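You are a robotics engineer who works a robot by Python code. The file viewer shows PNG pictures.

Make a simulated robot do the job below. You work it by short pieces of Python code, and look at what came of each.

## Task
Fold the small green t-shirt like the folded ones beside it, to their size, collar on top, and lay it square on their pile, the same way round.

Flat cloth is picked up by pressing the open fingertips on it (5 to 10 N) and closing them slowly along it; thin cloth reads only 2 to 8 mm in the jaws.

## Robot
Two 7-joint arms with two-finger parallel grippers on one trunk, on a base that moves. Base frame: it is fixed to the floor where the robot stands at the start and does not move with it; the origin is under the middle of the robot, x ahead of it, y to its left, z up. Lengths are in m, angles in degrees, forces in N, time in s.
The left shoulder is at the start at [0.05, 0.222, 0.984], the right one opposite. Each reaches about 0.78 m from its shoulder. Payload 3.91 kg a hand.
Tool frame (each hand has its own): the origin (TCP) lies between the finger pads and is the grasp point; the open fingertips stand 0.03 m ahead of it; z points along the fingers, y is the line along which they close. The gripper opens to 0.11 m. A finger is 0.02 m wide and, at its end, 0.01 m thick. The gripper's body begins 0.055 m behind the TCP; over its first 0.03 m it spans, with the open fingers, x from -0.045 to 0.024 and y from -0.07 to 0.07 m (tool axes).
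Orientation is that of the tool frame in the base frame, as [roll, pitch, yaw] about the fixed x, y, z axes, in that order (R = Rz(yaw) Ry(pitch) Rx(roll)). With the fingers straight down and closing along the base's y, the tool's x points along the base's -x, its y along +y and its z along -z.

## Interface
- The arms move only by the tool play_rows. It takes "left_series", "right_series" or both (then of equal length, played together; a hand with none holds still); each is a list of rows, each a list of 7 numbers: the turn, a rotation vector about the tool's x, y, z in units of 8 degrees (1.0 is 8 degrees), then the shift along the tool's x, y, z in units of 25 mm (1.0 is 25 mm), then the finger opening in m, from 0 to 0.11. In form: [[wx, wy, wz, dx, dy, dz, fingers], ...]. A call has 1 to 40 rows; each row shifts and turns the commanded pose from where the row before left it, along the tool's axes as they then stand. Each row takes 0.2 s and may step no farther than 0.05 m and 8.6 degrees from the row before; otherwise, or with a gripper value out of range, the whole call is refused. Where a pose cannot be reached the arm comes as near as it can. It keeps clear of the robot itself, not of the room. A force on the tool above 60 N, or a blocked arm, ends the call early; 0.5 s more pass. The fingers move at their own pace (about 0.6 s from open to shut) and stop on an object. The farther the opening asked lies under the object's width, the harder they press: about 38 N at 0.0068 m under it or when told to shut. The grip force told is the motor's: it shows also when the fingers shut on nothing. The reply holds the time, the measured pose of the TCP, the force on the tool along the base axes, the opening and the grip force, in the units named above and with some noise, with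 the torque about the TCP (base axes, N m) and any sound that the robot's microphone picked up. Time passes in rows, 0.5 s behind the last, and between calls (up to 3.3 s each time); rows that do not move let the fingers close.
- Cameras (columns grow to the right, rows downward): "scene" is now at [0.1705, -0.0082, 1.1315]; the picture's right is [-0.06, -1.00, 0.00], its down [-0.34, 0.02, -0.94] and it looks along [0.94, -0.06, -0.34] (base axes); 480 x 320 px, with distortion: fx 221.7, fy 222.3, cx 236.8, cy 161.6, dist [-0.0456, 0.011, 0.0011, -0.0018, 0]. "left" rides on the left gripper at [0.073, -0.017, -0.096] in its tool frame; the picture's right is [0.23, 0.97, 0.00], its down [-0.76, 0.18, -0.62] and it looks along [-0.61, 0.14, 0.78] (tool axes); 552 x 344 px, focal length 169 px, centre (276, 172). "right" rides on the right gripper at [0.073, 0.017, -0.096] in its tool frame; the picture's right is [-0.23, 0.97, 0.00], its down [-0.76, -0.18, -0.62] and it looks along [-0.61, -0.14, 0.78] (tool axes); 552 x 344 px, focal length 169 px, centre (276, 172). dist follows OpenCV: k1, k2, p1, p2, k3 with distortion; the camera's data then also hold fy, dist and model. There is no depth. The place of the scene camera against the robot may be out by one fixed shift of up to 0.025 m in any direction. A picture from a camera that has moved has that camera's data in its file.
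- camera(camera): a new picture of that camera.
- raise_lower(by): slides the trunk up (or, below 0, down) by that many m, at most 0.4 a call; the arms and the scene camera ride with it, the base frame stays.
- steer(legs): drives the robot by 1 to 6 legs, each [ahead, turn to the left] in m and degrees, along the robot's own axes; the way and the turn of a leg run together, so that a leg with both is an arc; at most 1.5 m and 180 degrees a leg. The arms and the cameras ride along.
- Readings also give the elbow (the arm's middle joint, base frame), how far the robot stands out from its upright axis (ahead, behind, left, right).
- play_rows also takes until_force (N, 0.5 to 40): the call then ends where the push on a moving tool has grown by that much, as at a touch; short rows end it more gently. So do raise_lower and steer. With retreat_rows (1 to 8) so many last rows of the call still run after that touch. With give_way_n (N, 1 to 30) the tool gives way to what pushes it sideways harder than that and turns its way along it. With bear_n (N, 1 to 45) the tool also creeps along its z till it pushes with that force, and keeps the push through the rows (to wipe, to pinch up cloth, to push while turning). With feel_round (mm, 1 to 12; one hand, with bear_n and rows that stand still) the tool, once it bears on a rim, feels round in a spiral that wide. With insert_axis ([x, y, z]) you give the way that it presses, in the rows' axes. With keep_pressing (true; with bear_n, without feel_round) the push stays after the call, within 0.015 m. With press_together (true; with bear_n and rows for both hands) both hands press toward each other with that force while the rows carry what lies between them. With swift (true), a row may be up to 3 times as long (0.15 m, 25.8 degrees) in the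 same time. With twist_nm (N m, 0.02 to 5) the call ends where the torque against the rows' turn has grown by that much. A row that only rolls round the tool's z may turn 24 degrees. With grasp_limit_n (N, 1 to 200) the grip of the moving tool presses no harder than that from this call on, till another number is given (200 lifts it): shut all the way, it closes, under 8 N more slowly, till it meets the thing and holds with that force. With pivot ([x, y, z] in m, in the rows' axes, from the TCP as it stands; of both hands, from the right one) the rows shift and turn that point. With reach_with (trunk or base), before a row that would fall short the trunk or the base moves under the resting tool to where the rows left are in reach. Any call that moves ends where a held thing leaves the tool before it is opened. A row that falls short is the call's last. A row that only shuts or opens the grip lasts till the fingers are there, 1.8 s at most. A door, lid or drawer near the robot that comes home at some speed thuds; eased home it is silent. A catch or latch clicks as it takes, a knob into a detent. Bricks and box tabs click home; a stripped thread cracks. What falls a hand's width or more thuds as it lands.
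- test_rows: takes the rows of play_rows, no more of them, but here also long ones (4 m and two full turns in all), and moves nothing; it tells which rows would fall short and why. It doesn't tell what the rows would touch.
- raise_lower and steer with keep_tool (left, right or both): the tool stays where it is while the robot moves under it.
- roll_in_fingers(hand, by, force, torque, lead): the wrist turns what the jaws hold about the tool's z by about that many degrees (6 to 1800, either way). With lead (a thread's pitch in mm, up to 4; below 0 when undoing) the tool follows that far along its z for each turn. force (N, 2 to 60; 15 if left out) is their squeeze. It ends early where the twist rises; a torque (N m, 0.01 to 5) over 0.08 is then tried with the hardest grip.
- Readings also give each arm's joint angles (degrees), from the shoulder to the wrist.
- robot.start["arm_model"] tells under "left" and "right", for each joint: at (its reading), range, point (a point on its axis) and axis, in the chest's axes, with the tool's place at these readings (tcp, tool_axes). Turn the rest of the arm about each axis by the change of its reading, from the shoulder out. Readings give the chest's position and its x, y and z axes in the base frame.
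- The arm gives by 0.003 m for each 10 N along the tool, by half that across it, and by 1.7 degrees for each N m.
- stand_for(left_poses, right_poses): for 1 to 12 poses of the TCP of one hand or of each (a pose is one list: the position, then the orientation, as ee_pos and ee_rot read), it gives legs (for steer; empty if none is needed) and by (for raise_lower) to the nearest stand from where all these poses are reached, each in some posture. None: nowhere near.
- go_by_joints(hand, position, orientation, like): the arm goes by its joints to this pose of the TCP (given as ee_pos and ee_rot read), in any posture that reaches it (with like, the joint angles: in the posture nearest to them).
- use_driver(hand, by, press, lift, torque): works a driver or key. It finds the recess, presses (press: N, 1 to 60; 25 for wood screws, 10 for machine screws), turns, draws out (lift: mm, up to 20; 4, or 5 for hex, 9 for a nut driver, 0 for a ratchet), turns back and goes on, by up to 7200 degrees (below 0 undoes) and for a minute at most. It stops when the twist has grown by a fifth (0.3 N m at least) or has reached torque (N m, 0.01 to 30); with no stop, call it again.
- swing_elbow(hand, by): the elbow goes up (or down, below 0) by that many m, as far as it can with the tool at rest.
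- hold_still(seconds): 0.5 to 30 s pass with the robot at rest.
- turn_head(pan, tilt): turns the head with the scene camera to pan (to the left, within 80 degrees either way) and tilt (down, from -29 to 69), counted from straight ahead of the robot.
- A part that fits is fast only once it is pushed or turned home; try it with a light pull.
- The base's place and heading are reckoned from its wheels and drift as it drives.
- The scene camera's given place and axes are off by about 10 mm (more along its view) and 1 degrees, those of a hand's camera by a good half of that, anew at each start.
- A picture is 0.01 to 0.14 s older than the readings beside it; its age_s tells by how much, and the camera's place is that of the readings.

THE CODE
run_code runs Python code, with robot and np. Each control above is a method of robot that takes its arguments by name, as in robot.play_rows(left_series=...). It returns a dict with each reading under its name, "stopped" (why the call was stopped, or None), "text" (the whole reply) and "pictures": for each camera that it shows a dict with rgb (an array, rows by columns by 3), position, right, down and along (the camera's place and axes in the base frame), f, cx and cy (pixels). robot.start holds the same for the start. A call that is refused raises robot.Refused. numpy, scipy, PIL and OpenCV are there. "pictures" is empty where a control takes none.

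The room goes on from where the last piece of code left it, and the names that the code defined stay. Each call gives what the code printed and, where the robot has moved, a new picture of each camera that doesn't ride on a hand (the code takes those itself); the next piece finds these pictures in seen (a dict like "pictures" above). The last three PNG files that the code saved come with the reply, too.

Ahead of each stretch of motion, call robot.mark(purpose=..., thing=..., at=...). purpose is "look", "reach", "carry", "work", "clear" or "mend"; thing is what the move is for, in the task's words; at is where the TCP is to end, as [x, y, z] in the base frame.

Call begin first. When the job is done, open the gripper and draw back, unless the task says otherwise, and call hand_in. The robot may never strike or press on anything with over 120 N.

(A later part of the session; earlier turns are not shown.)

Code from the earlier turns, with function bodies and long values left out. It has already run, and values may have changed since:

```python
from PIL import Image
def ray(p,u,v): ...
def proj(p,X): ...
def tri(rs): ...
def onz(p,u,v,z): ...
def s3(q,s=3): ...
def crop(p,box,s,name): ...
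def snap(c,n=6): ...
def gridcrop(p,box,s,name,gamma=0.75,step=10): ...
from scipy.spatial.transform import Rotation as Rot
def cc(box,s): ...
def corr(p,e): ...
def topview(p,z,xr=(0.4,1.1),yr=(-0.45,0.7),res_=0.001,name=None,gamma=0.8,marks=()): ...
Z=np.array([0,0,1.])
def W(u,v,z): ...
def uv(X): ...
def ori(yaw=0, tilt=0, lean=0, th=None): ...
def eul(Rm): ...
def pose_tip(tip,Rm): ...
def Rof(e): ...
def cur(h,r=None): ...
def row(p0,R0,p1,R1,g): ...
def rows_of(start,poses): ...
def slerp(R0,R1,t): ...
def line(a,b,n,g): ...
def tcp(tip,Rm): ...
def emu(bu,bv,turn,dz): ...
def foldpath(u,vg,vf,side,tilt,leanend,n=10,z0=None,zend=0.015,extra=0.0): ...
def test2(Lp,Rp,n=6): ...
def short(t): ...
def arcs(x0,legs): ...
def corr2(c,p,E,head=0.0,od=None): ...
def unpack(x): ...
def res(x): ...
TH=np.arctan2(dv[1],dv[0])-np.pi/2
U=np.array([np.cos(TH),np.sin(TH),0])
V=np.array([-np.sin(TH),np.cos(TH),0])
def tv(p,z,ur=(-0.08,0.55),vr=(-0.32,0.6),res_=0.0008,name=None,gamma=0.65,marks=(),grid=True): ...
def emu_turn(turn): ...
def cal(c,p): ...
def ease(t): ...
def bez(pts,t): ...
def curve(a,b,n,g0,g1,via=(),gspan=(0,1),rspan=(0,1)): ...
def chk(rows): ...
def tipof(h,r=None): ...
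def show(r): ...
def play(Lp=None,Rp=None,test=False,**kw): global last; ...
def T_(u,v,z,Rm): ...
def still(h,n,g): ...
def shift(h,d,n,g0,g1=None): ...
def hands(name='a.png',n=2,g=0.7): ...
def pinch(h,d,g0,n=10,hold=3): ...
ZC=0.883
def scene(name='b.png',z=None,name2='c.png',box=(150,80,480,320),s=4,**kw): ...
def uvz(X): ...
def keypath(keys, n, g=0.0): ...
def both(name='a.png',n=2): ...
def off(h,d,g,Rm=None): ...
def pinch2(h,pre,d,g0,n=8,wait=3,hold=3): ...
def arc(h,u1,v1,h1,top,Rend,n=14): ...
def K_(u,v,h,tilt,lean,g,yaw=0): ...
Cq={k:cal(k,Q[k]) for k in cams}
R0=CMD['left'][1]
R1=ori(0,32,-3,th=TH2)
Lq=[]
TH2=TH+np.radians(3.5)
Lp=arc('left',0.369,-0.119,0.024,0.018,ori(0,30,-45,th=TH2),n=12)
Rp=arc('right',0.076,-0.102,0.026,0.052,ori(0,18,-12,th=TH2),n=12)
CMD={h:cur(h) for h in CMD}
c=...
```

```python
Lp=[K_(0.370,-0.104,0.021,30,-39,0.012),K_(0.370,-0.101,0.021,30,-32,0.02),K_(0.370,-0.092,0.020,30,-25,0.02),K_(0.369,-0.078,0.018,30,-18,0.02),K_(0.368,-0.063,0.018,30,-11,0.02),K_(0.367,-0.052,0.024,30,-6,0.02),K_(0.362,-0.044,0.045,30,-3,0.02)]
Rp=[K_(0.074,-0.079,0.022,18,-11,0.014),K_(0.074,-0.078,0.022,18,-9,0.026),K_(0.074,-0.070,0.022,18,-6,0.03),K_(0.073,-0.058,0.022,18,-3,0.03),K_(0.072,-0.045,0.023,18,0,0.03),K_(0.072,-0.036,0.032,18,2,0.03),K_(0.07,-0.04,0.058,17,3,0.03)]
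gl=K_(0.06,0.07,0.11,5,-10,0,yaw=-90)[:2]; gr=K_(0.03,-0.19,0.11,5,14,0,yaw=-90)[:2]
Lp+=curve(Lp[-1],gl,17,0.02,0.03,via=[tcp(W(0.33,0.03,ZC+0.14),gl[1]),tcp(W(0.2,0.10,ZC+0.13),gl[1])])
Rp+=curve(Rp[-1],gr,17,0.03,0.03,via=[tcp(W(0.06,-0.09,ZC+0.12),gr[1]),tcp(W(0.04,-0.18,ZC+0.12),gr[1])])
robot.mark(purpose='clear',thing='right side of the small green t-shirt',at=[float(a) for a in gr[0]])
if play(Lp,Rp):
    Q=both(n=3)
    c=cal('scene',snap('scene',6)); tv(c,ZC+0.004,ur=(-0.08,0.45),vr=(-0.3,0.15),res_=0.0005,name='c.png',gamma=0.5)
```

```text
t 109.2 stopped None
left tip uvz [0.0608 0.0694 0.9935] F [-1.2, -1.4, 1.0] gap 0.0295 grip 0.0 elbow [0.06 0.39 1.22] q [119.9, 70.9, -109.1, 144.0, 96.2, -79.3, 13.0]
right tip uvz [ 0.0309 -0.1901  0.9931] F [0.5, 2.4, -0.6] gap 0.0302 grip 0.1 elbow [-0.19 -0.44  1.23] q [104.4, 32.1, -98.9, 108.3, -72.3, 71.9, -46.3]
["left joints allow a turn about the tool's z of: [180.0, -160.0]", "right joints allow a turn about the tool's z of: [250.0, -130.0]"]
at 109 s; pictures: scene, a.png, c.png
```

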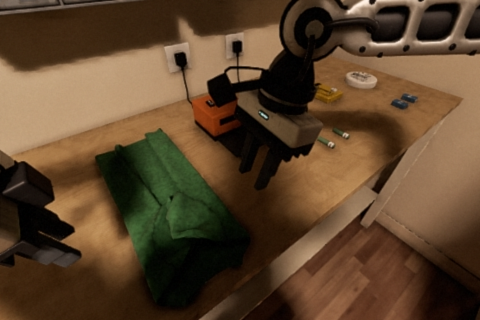

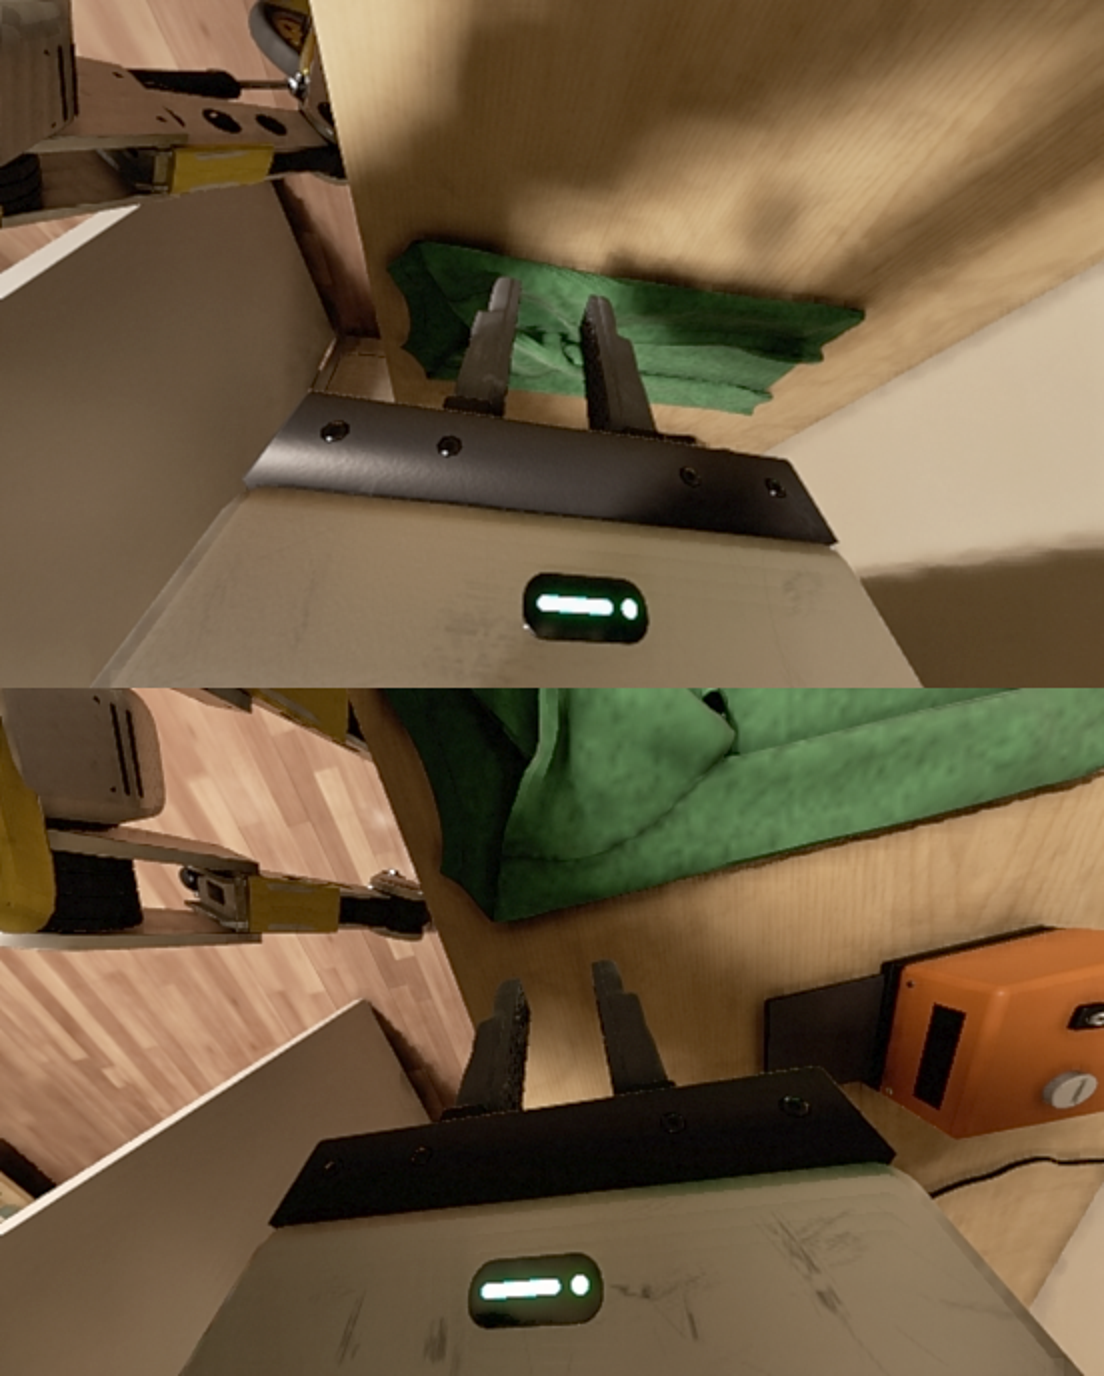

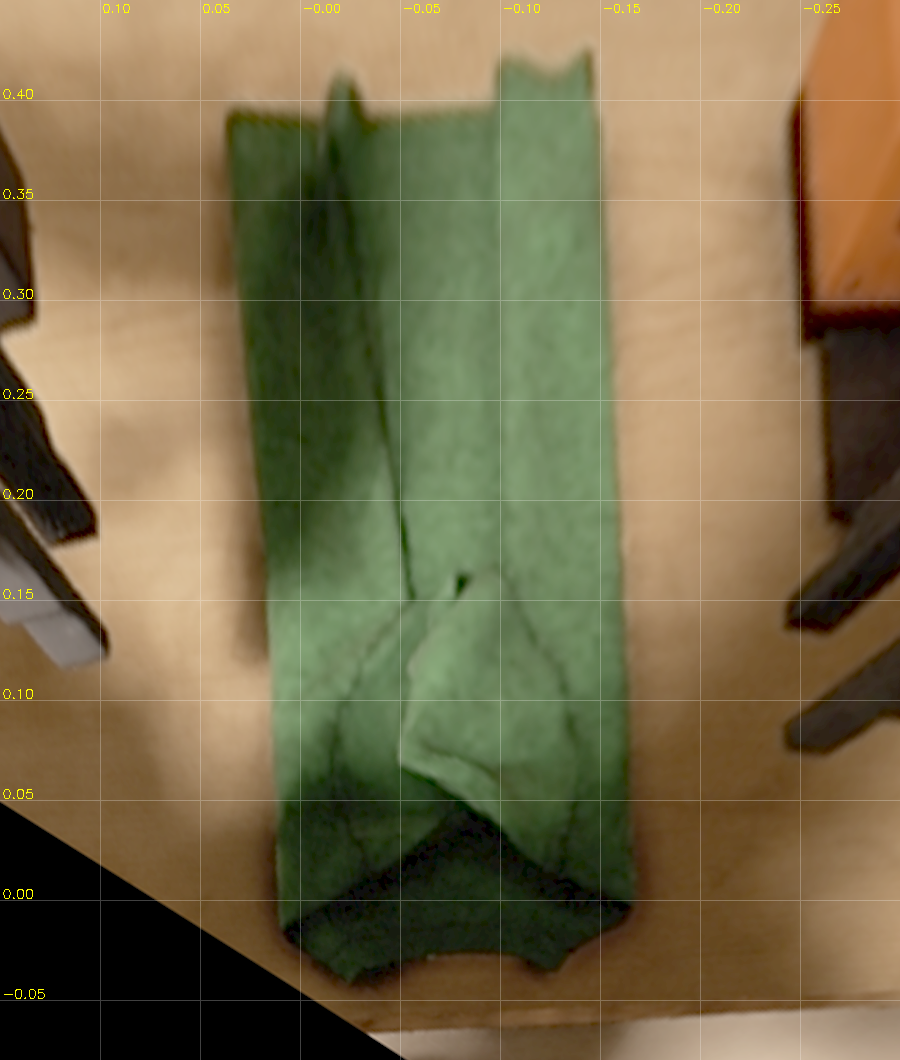

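```python
gridcrop(Cq['left'],(360,130,552,250),8,'a.png',gamma=0.6)
gridcrop(Cq['scene'],(80,90,200,175),12,'b.png',gamma=0.6)
for turn in (-6,-2,2):
  for tl in (22,30):
    T=emu_turn(turn)
    def hp(v0,le):
        ps=[K_(-0.005,v0,0.003,0,le,0.03,yaw=-90)]
        for t in np.linspace(0.125,1,8): ps.append(K_(-0.005+0.385*t,v0+0.022*t,0.005+0.17*np.sin(np.pi*t)+0.025*t,tl*t,le,0.0,yaw=-90))
        ps.append(K_(0.41,v0+0.024,0.03,tl+8,le,0.0,yaw=-90))
        return ps
    lp=hp(-0.005,-10); rp=hp(-0.148,14)
    a0=T([(*CMD['left'],0.03)])[0]; b0=T([(*CMD['right'],0.03)])[0]
    Lp=line(CMD['left'],a0[:2],6,0.03)+line(a0[:2],T(lp)[0][:2],4,0.03)+T(lp); Rp=line(CMD['right'],b0[:2],6,0.03)+line(b0[:2],T(rp)[0][:2],4,0.03)+T(rp)
    print(turn,tl,short(robot.test_rows(left_series=rows_of(CMD['left'],Lp),right_series=rows_of(CMD['right'],Rp))['text']))
```

```text
-6 22 every row is in reach
-6 30 every row is in reach
-2 22 every row is in reach
-2 30 every row is in reach
2 22 [('left', '19, 20', 'joint 4 at its end (1 is at the shoulder)', '0.007', '0.0')]
2 30 every row is in reach
at 109 s; pictures: scene, a.png, b.png
```

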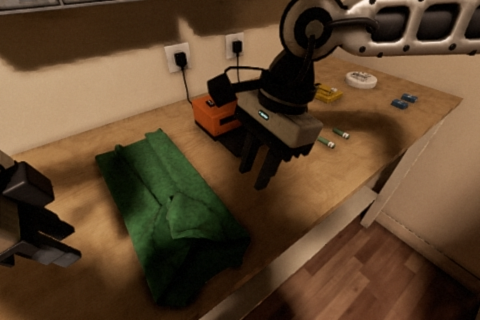

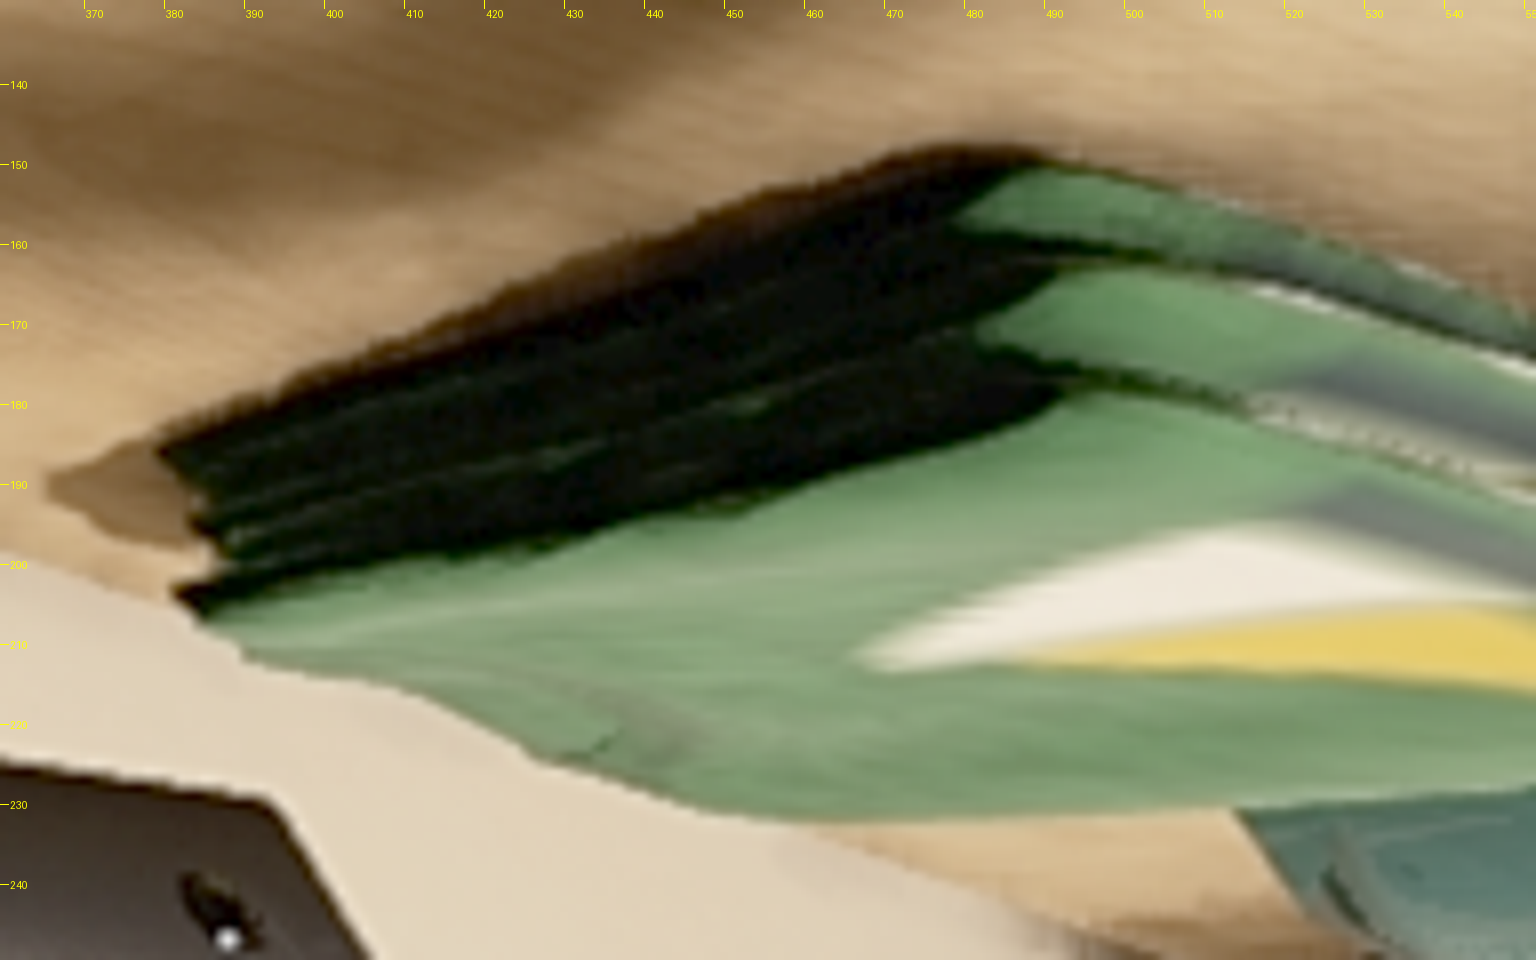

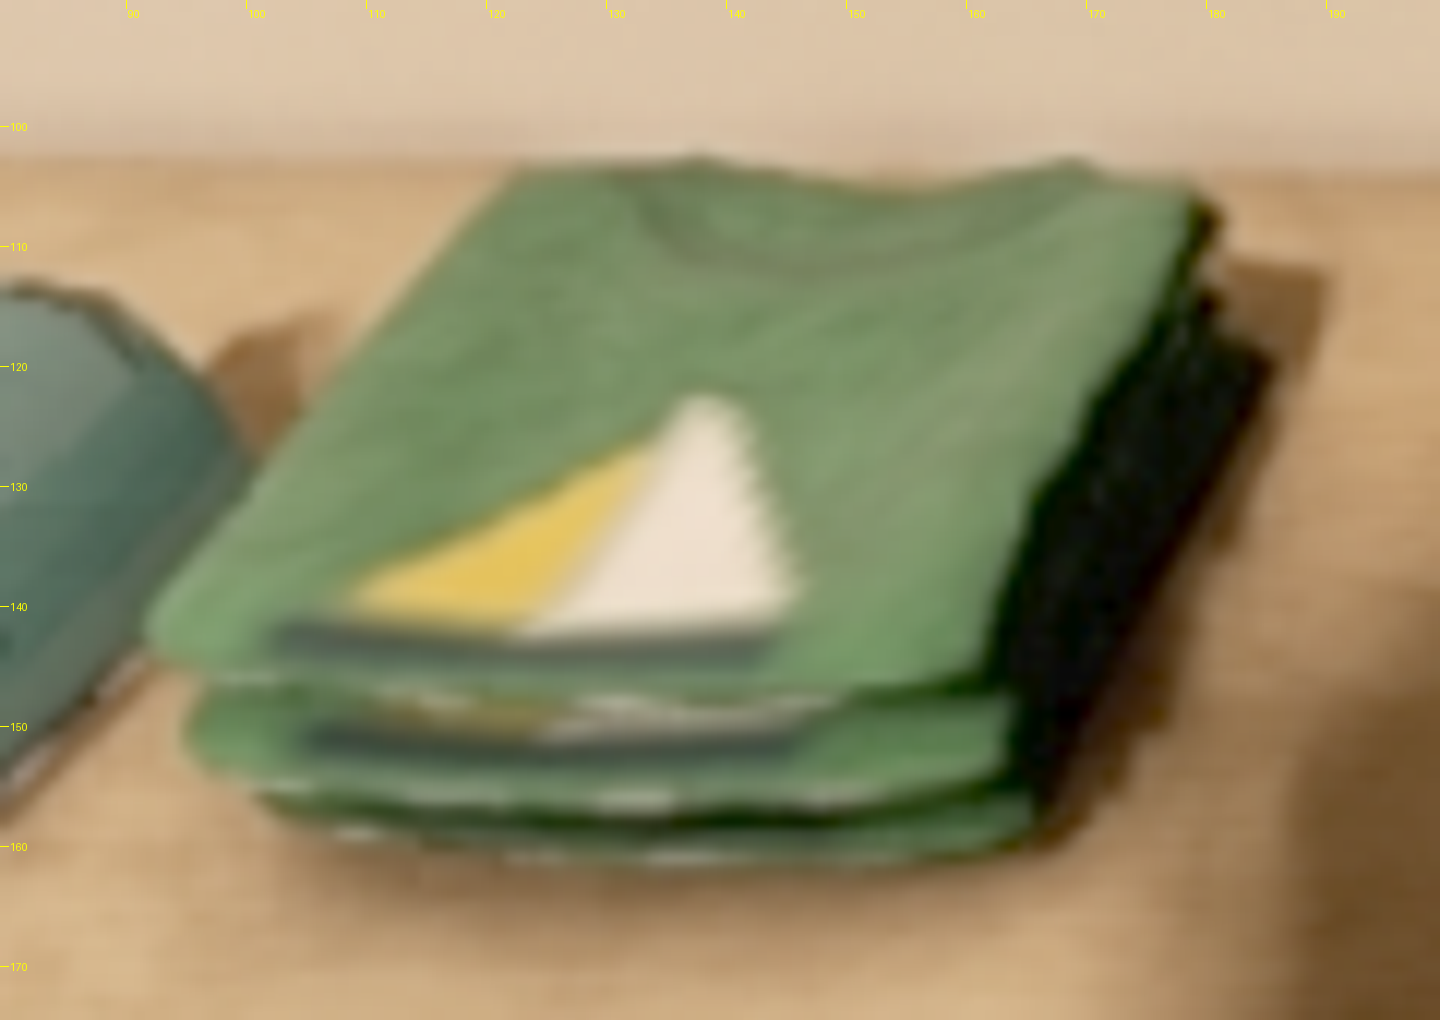

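```python
L=cc((360,130),8);S=cc((80,90),12)
for nm,a_,b_ in (('R collar tip',(243,657),(1075,158)),('L collar tip',(545,762),(700,157)),('R shoulder',(197,622),(1200,192)),('R hem top',(170,592),(1222,215)),('apex',(850,660),(700,395)),('wcorner',(1235,525),(800,605)),('front R top',(1075,395),(985,675)),('front R mid',(1060,270),(1010,770)),('front R bot',(1020,168),(1035,828)),('back R bot',(157,448),(1272,355)),('L shoulder',(720,815),(515,170))):
    X,e=tri([ray(Cq['left'],*L(*a_)),ray(Cq['scene'],*S(*b_))]); print(nm,uvz(X),e)
robot.mark(purpose='reach',thing='shoulder corners of the small green t-shirt',at=[float(a) for a in K_(0.0,0.0,0.05,0,-10,0,yaw=-90)[0]])
last=robot.steer(legs=[[0.0,23.0]],keep_tool='both'); show(last); print(last['robot x, y, heading'])
CMD={h:cur(h) for h in CMD}
gl=K_(0.0,0.0,0.05,0,-10,0,yaw=-90)[:2]; gr=K_(0.005,-0.155,0.05,0,14,0,yaw=-90)[:2]
if not last['stopped'] and play(curve(CMD['left'],gl,6,0.03,0.03),curve(CMD['right'],gr,6,0.03,0.03)):
    Q=hands(n=5,g=0.5)
    Image.fromarray(np.hstack([tv(cal(k,Q[k]),ZC+0.002,ur=(-0.08,0.15),vr=(-0.22,0.07),res_=0.0004,gamma=0.45) for k in Q])).save('b.png')
    c=cal('scene',snap('scene',6)); tv(c,ZC+0.002,ur=(-0.08,0.5),vr=(-0.3,0.55),res_=0.0006,name='c.png',gamma=0.5)
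```

```text
R collar tip [0.46  0.331 0.927] [0.0028, 0.0028]
L collar tip [0.449 0.428 0.93 ] [0.0032, 0.0032]
R shoulder [0.429 0.287 0.935] [0.003, 0.003]
R hem top [0.438 0.286 0.925] [0.0033, 0.0033]
apex [0.341 0.38  0.929] [0.0032, 0.0032]
wcorner [0.249 0.314 0.943] [0.0026, 0.0026]
front R top [0.244 0.277 0.933] [0.0039, 0.0039]
front R mid [0.241 0.276 0.911] [0.004, 0.004]
front R bot [0.243 0.276 0.892] [0.0022, 0.0022]
back R bot [0.44  0.282 0.881] [0.0016, 0.0016]
L shoulder [0.432 0.469 0.934] [0.0035, 0.0035]
t 113.2 stopped None
left tip uvz [0.0608 0.0641 0.9934] F [-1.9, 0.4, 0.1] gap 0.0295 grip 0.0 elbow [0.01 0.38 1.25] q [113.1, 37.9, -104.8, 124.6, 99.7, -70.1, 2.6]
right tip uvz [ 0.0277 -0.1946  0.993 ] F [1.0, 0.0, 0.3] gap 0.0302 grip 0.0 elbow [-0.16 -0.48  1.2 ] q [109.5, 66.1, -102.3, 129.3, -76.3, 75.2, -35.4]
[0.2401, -0.0265, 3.4]
t 114.8 stopped None
left tip uvz [-9.000e-04 -2.000e-04  9.325e-01] F [-1.0, 1.0, -0.8] gap 0.0295 grip 0.1 elbow [0.05 0.31 1.24] q [106.0, 22.2, -107.6, 125.5, 92.5, -63.1, 19.4]
right tip uvz [ 0.0051 -0.1547  0.9329] F [-1.2, -0.8, 0.0] gap 0.0302 grip 0.2 elbow [-0.12 -0.46  1.19] q [101.1, 58.2, -106.1, 131.2, -83.3, 68.7, -27.7]
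["left joints allow a turn about the tool's z of: [190.0, -150.0]", "right joints allow a turn about the tool's z of: [200.0, -140.0]"]
at 115 s; pictures: scene, a.png, b.png, c.png
```

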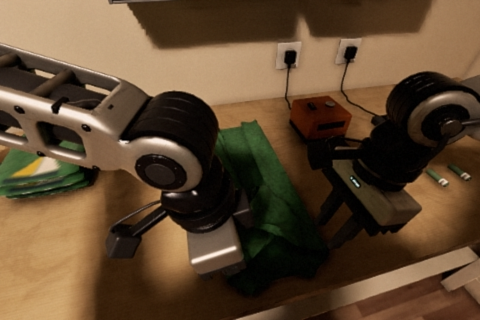

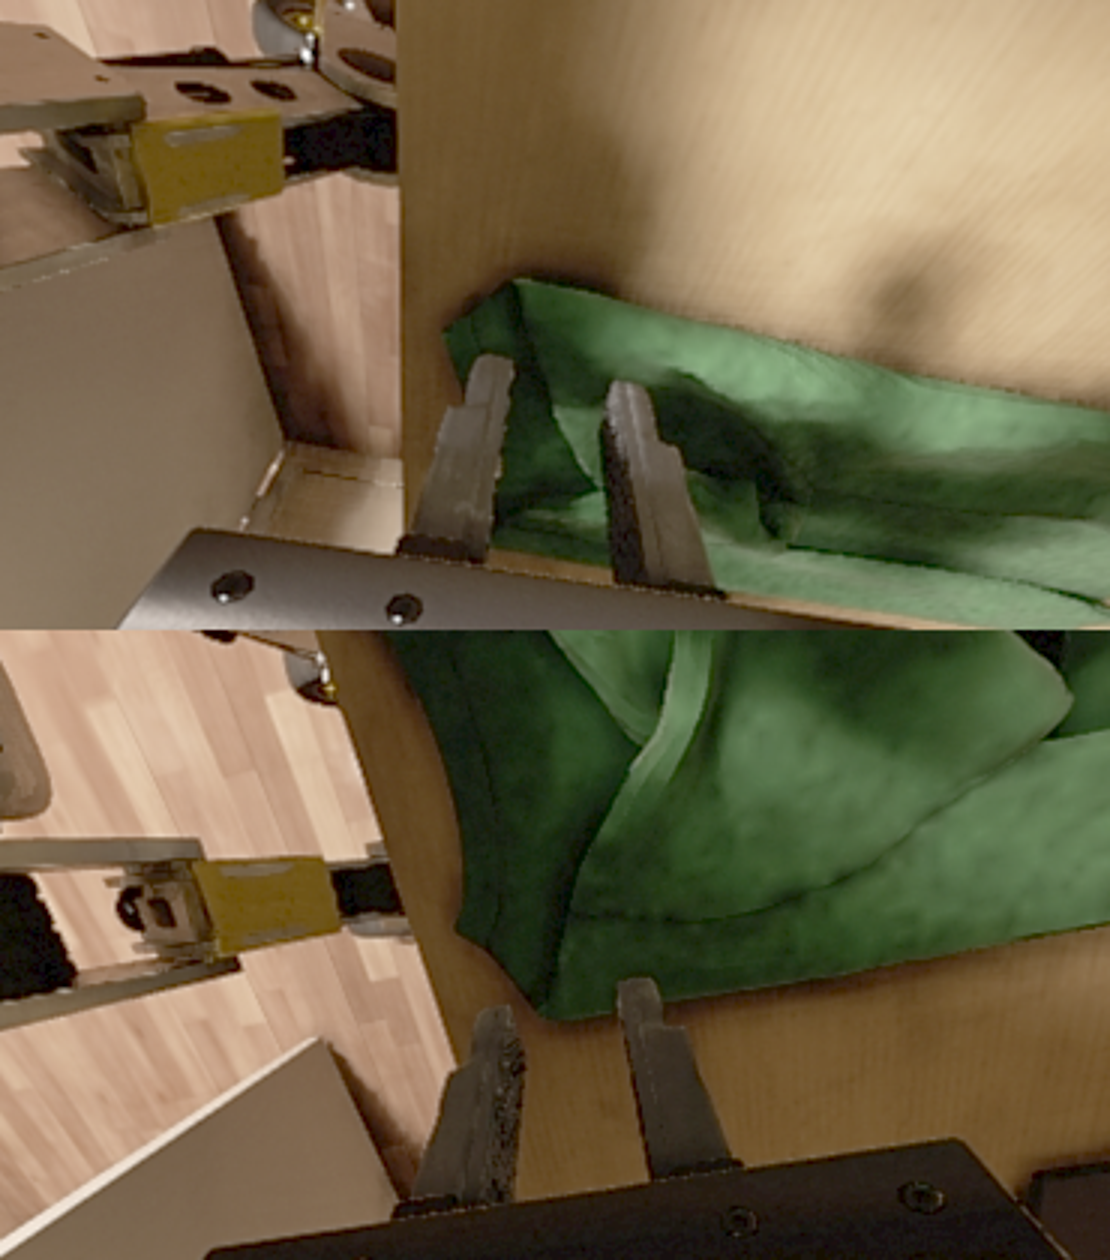

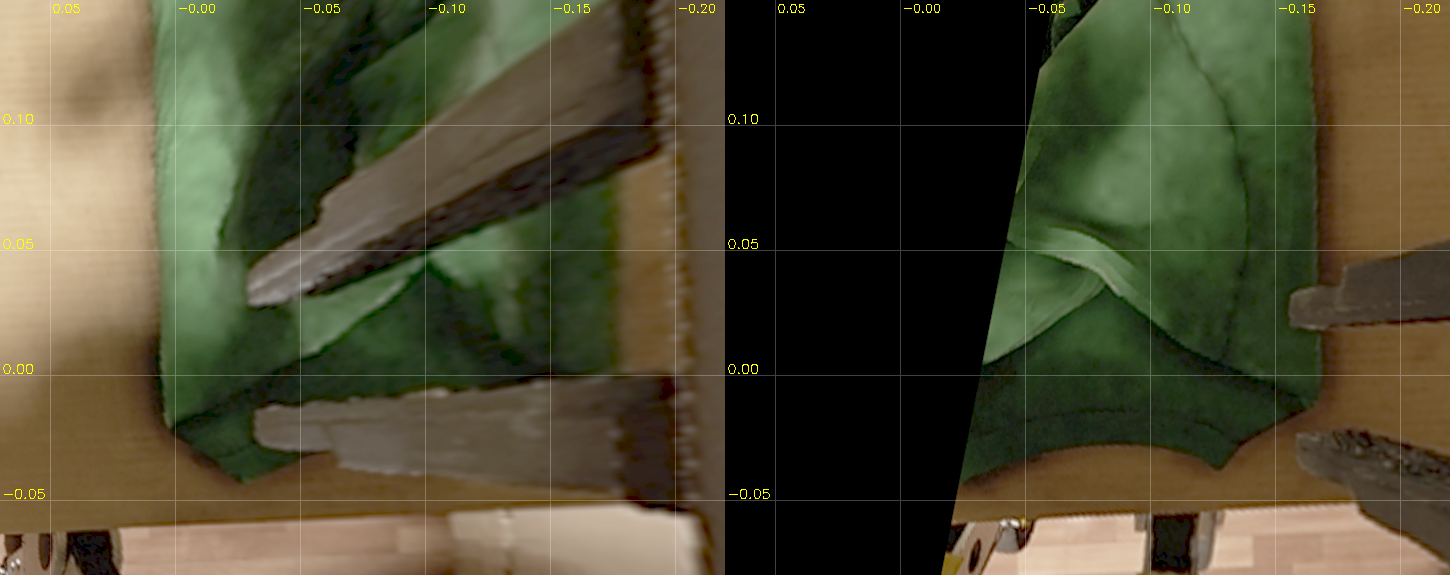

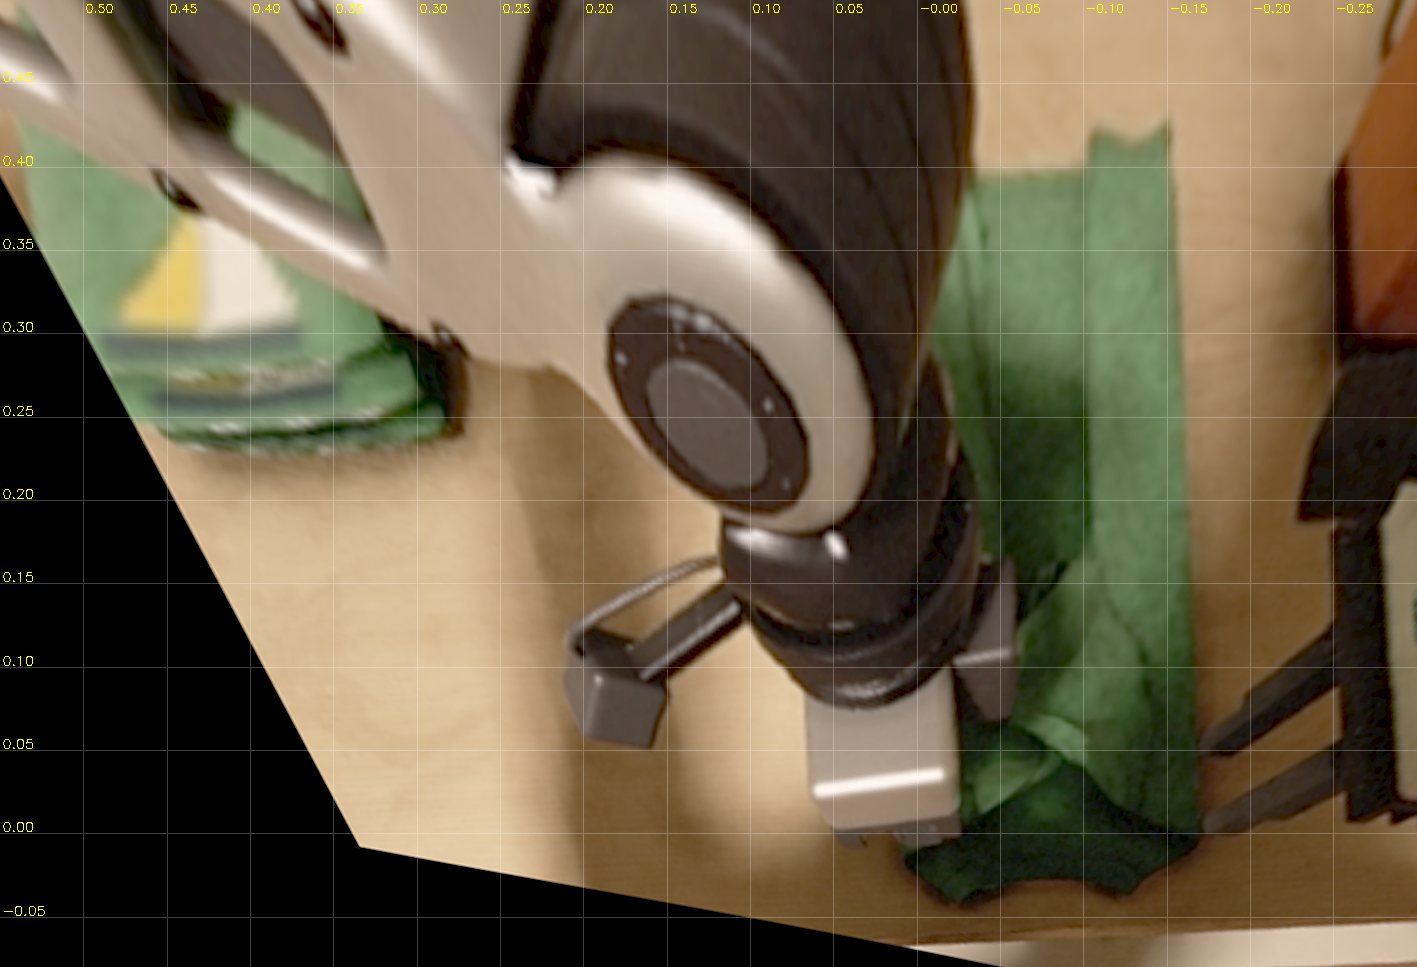

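```python
U2=Rot.from_euler('z',3.5,degrees=True).apply(U)
gl=K_(-0.010,-0.010,0.0005+0.007,0,-10,0,yaw=-90)[:2]; gr=K_(-0.001,-0.154,0.001+0.007,0,14,0,yaw=-90)[:2]
robot.mark(purpose='reach',thing='shoulder corners of the small green t-shirt',at=[float(a) for a in gl[0]])
if play(curve(CMD['left'],gl,4,0.03,0.03,via=[gl[0]+0.02*Z]),curve(CMD['right'],gr,4,0.03,0.03,via=[gr[0]+0.02*Z])):
    Q=hands(n=3,g=0.5)
```

```text
t 116.0 stopped None
left tip uvz [-0.0101 -0.0102  0.8909] F [-0.4, 0.8, -0.2] gap 0.0295 grip 0.0 elbow [0.06 0.29 1.21] q [101.2, 18.3, -111.5, 124.5, 84.5, -60.2, 24.4]
right tip uvz [-0.0009 -0.154   0.8911] F [-0.1, 0.2, 0.5] gap 0.0302 grip 0.0 elbow [-0.11 -0.46  1.18] q [97.3, 57.4, -111.3, 131.4, -90.7, 63.4, -26.3]
["left joints allow a turn about the tool's z of: [190.0, -150.0]", "right joints allow a turn about the tool's z of: [190.0, -140.0]"]
at 116 s; pictures: scene, a.png
```

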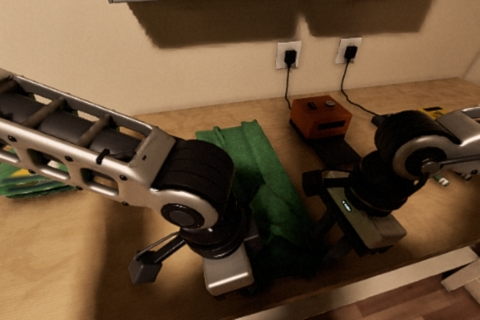

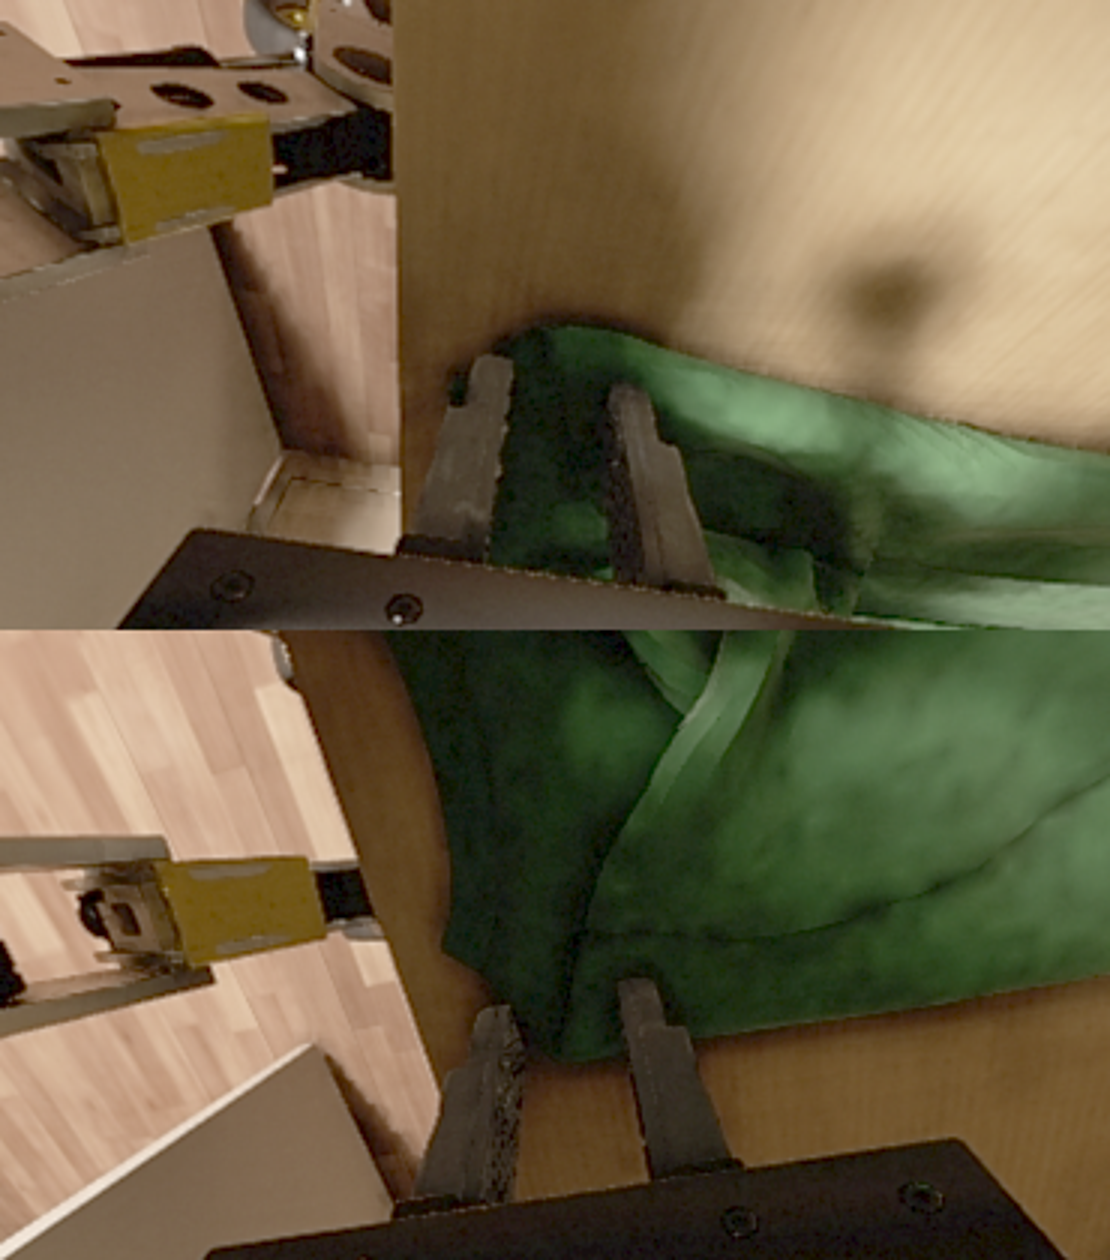

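```python
robot.mark(purpose='work',thing='pinch the shoulder corners of the small green t-shirt',at=[float(a) for a in CMD['left'][0]+0.014*U2-0.006*Z])
play(pinch2('left',-0.007*Z+0.001*U2,0.013*U2,0.03,n=7,wait=2),pinch2('right',-0.007*Z+0.002*U2+0.002*V,0.013*U2,0.03,n=7,wait=2),bear_n=7)
Q=hands(n=3,g=0.5)
c=cal('scene',snap('scene',6)); tv(c,ZC+0.002,ur=(-0.08,0.5),vr=(-0.3,0.15),res_=0.0006,name='c.png',gamma=0.5);
```

```text
t 124.0 stopped None
left tip uvz [ 0.0027 -0.0099  0.8851] F [-2.1, 0.9, 7.0] gap 0.0025 grip 9.0 elbow [0.06 0.29 1.2 ] q [100.1, 19.1, -112.0, 122.3, 84.1, -59.8, 21.6]
right tip uvz [ 0.0141 -0.1502  0.8856] F [0.3, -0.5, 6.9] gap 0.0032 grip 38.0 elbow [-0.1  -0.46  1.17] q [95.8, 55.1, -110.6, 127.9, -90.8, 62.8, -27.5]
["left joints allow a turn about the tool's z of: [190.0, -150.0]", "right joints allow a turn about the tool's z of: [200.0, -140.0]"]
at 124 s; pictures: scene, a.png, c.png
```

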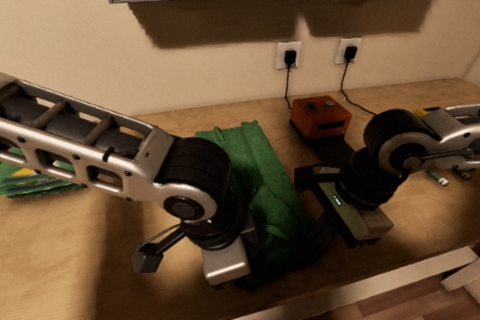

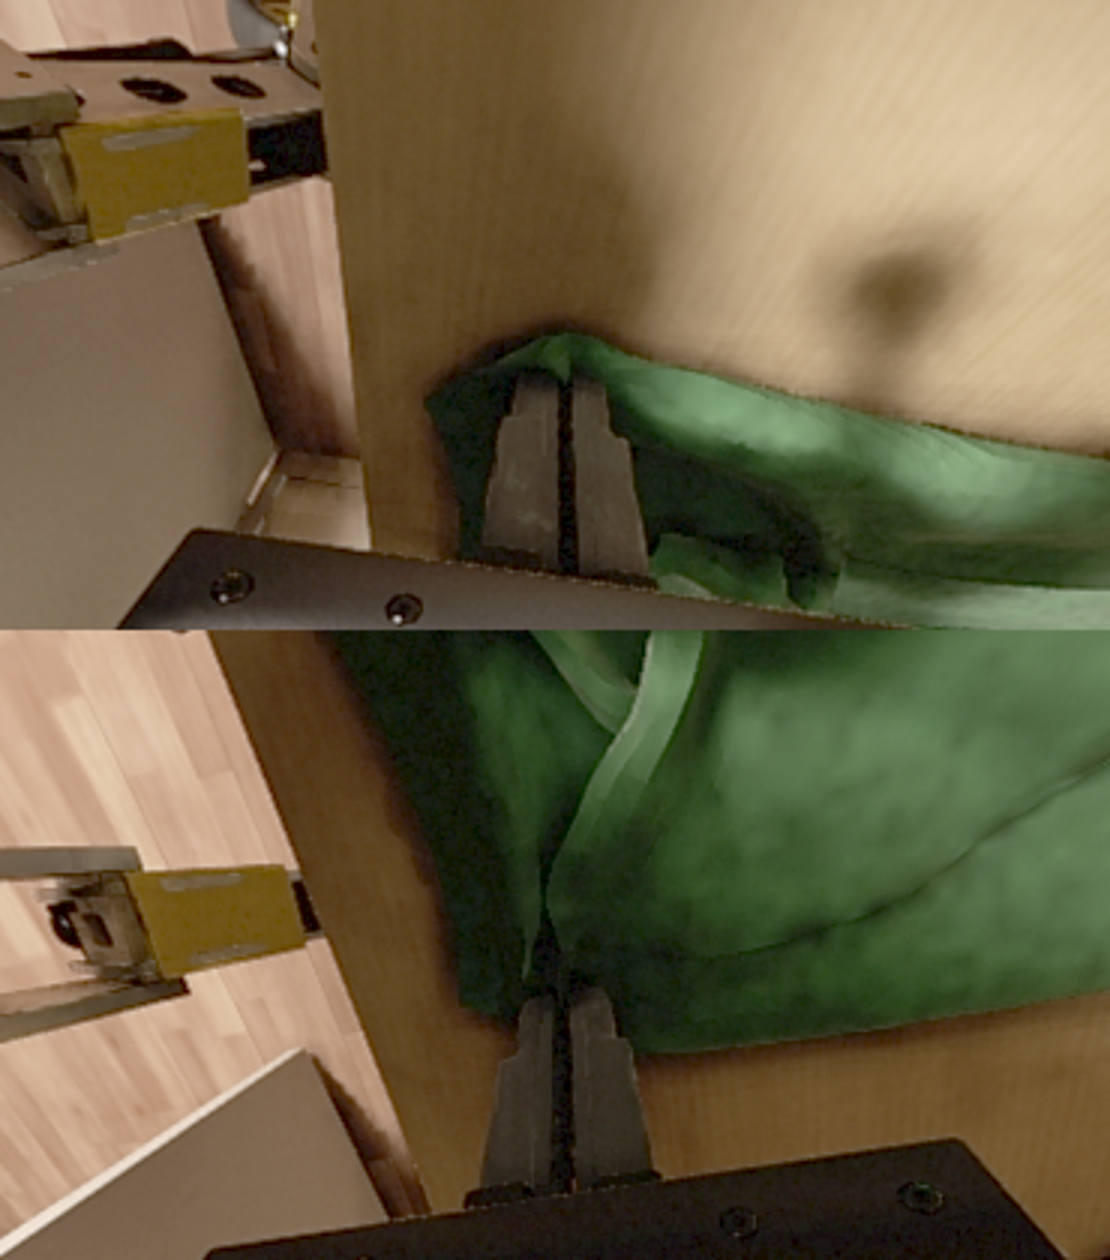

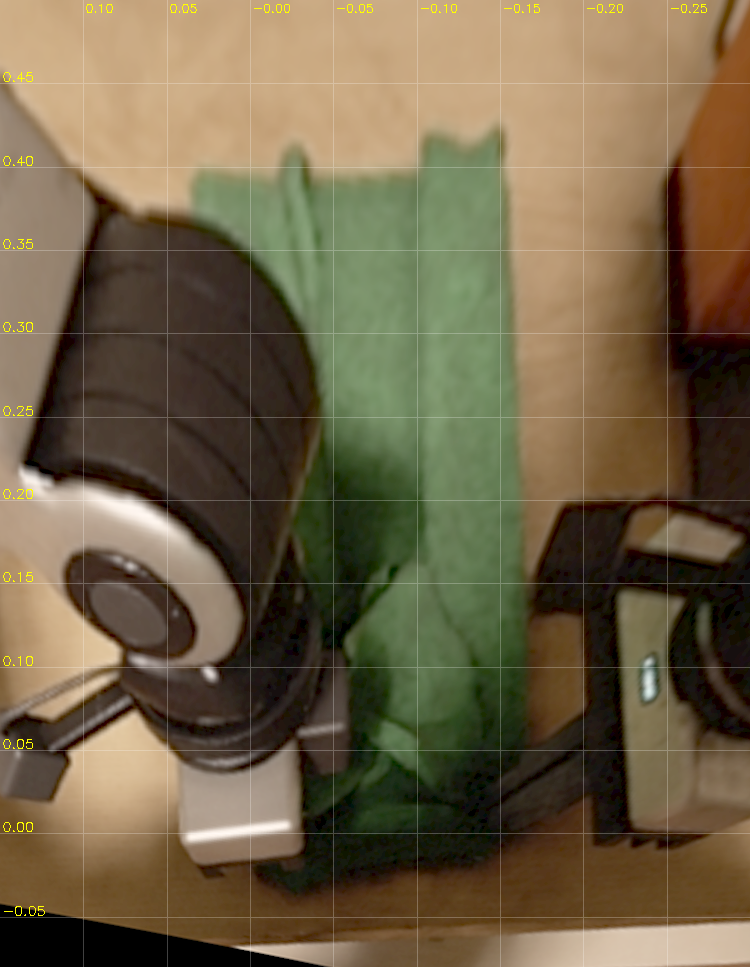

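```python
from scipy.interpolate import PchipInterpolator
def halffold(h,u1,v1,le,tilt1,n=20):
    t0=tipof(h); k=np.array([(0,0,0.0),(0.13,0.06,0.052),(0.30,0.24,0.122),(0.5,0.50,0.168),(0.68,0.70,0.138),(0.85,0.87,0.082),(1,1,0.028)])
    f=PchipInterpolator(k[:,0],k[:,1:],axis=0); out=[]
    for t in np.arange(1,n+1)/n:
        a_,z=f(ease(t)); ti=tilt1*np.clip((a_-0.55)/0.45,0,1)
        out.append(K_(t0[0]+(u1-t0[0])*a_,t0[1]+(v1-t0[1])*a_,t0[2]-ZC+z+0.002*min(1,t*5),ti,le,0.0,yaw=-90))
    return out
for ti in (8,12,16,20):
    Lp=halffold('left',0.353,0.012,-10,ti); Rp=halffold('right',0.360,-0.128,14,ti)
    t=robot.test_rows(left_series=rows_of(CMD['left'],Lp),right_series=rows_of(CMD['right'],Rp))['text']; print(ti,short(t))
    if 'every row' in t: break
ti+=2; Lp=halffold('left',0.353,0.012,-10,ti); Rp=halffold('right',0.360,-0.128,14,ti)
robot.mark(purpose='work',thing='fold the small green t-shirt in half, collar on top',at=[float(a) for a in Lp[-1][0]])
if play(Lp,Rp):
    Q=both(n=3)
    c=scene('b.png',box=(100,60,400,260),s=5,z=ZC+0.012,vr=(-0.3,0.15),ur=(0.1,0.5),res_=0.0005)
```

```text
8 [('right', '18, 19, 20', 'the arm is stretched', '0.004', '0.0')]
12 [('right', '20', 'the arm is stretched', '0.005', '0.0')]
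16 every row is in reach
t 128.5 stopped None
left tip uvz [0.354  0.0138 0.9111] F [-1.3, -0.8, -0.4] gap 0.0025 grip 9.1 elbow [0.07 0.23 1.17] q [91.7, 7.0, -106.4, 47.5, 94.8, -60.1, -38.1]
right tip uvz [ 0.3602 -0.1276  0.9107] F [-1.7, 0.0, 1.7] gap 0.0032 grip 38.1 elbow [ 0.02 -0.27  1.15] q [87.3, 10.5, -97.5, 36.6, -77.2, 62.3, -72.8]
["left joints allow a turn about the tool's z of: [130.0, -210.0]", "right joints allow a turn about the tool's z of: [250.0, -100.0]"]
at 132 s; pictures: scene, a.png, b.png, c.png
```

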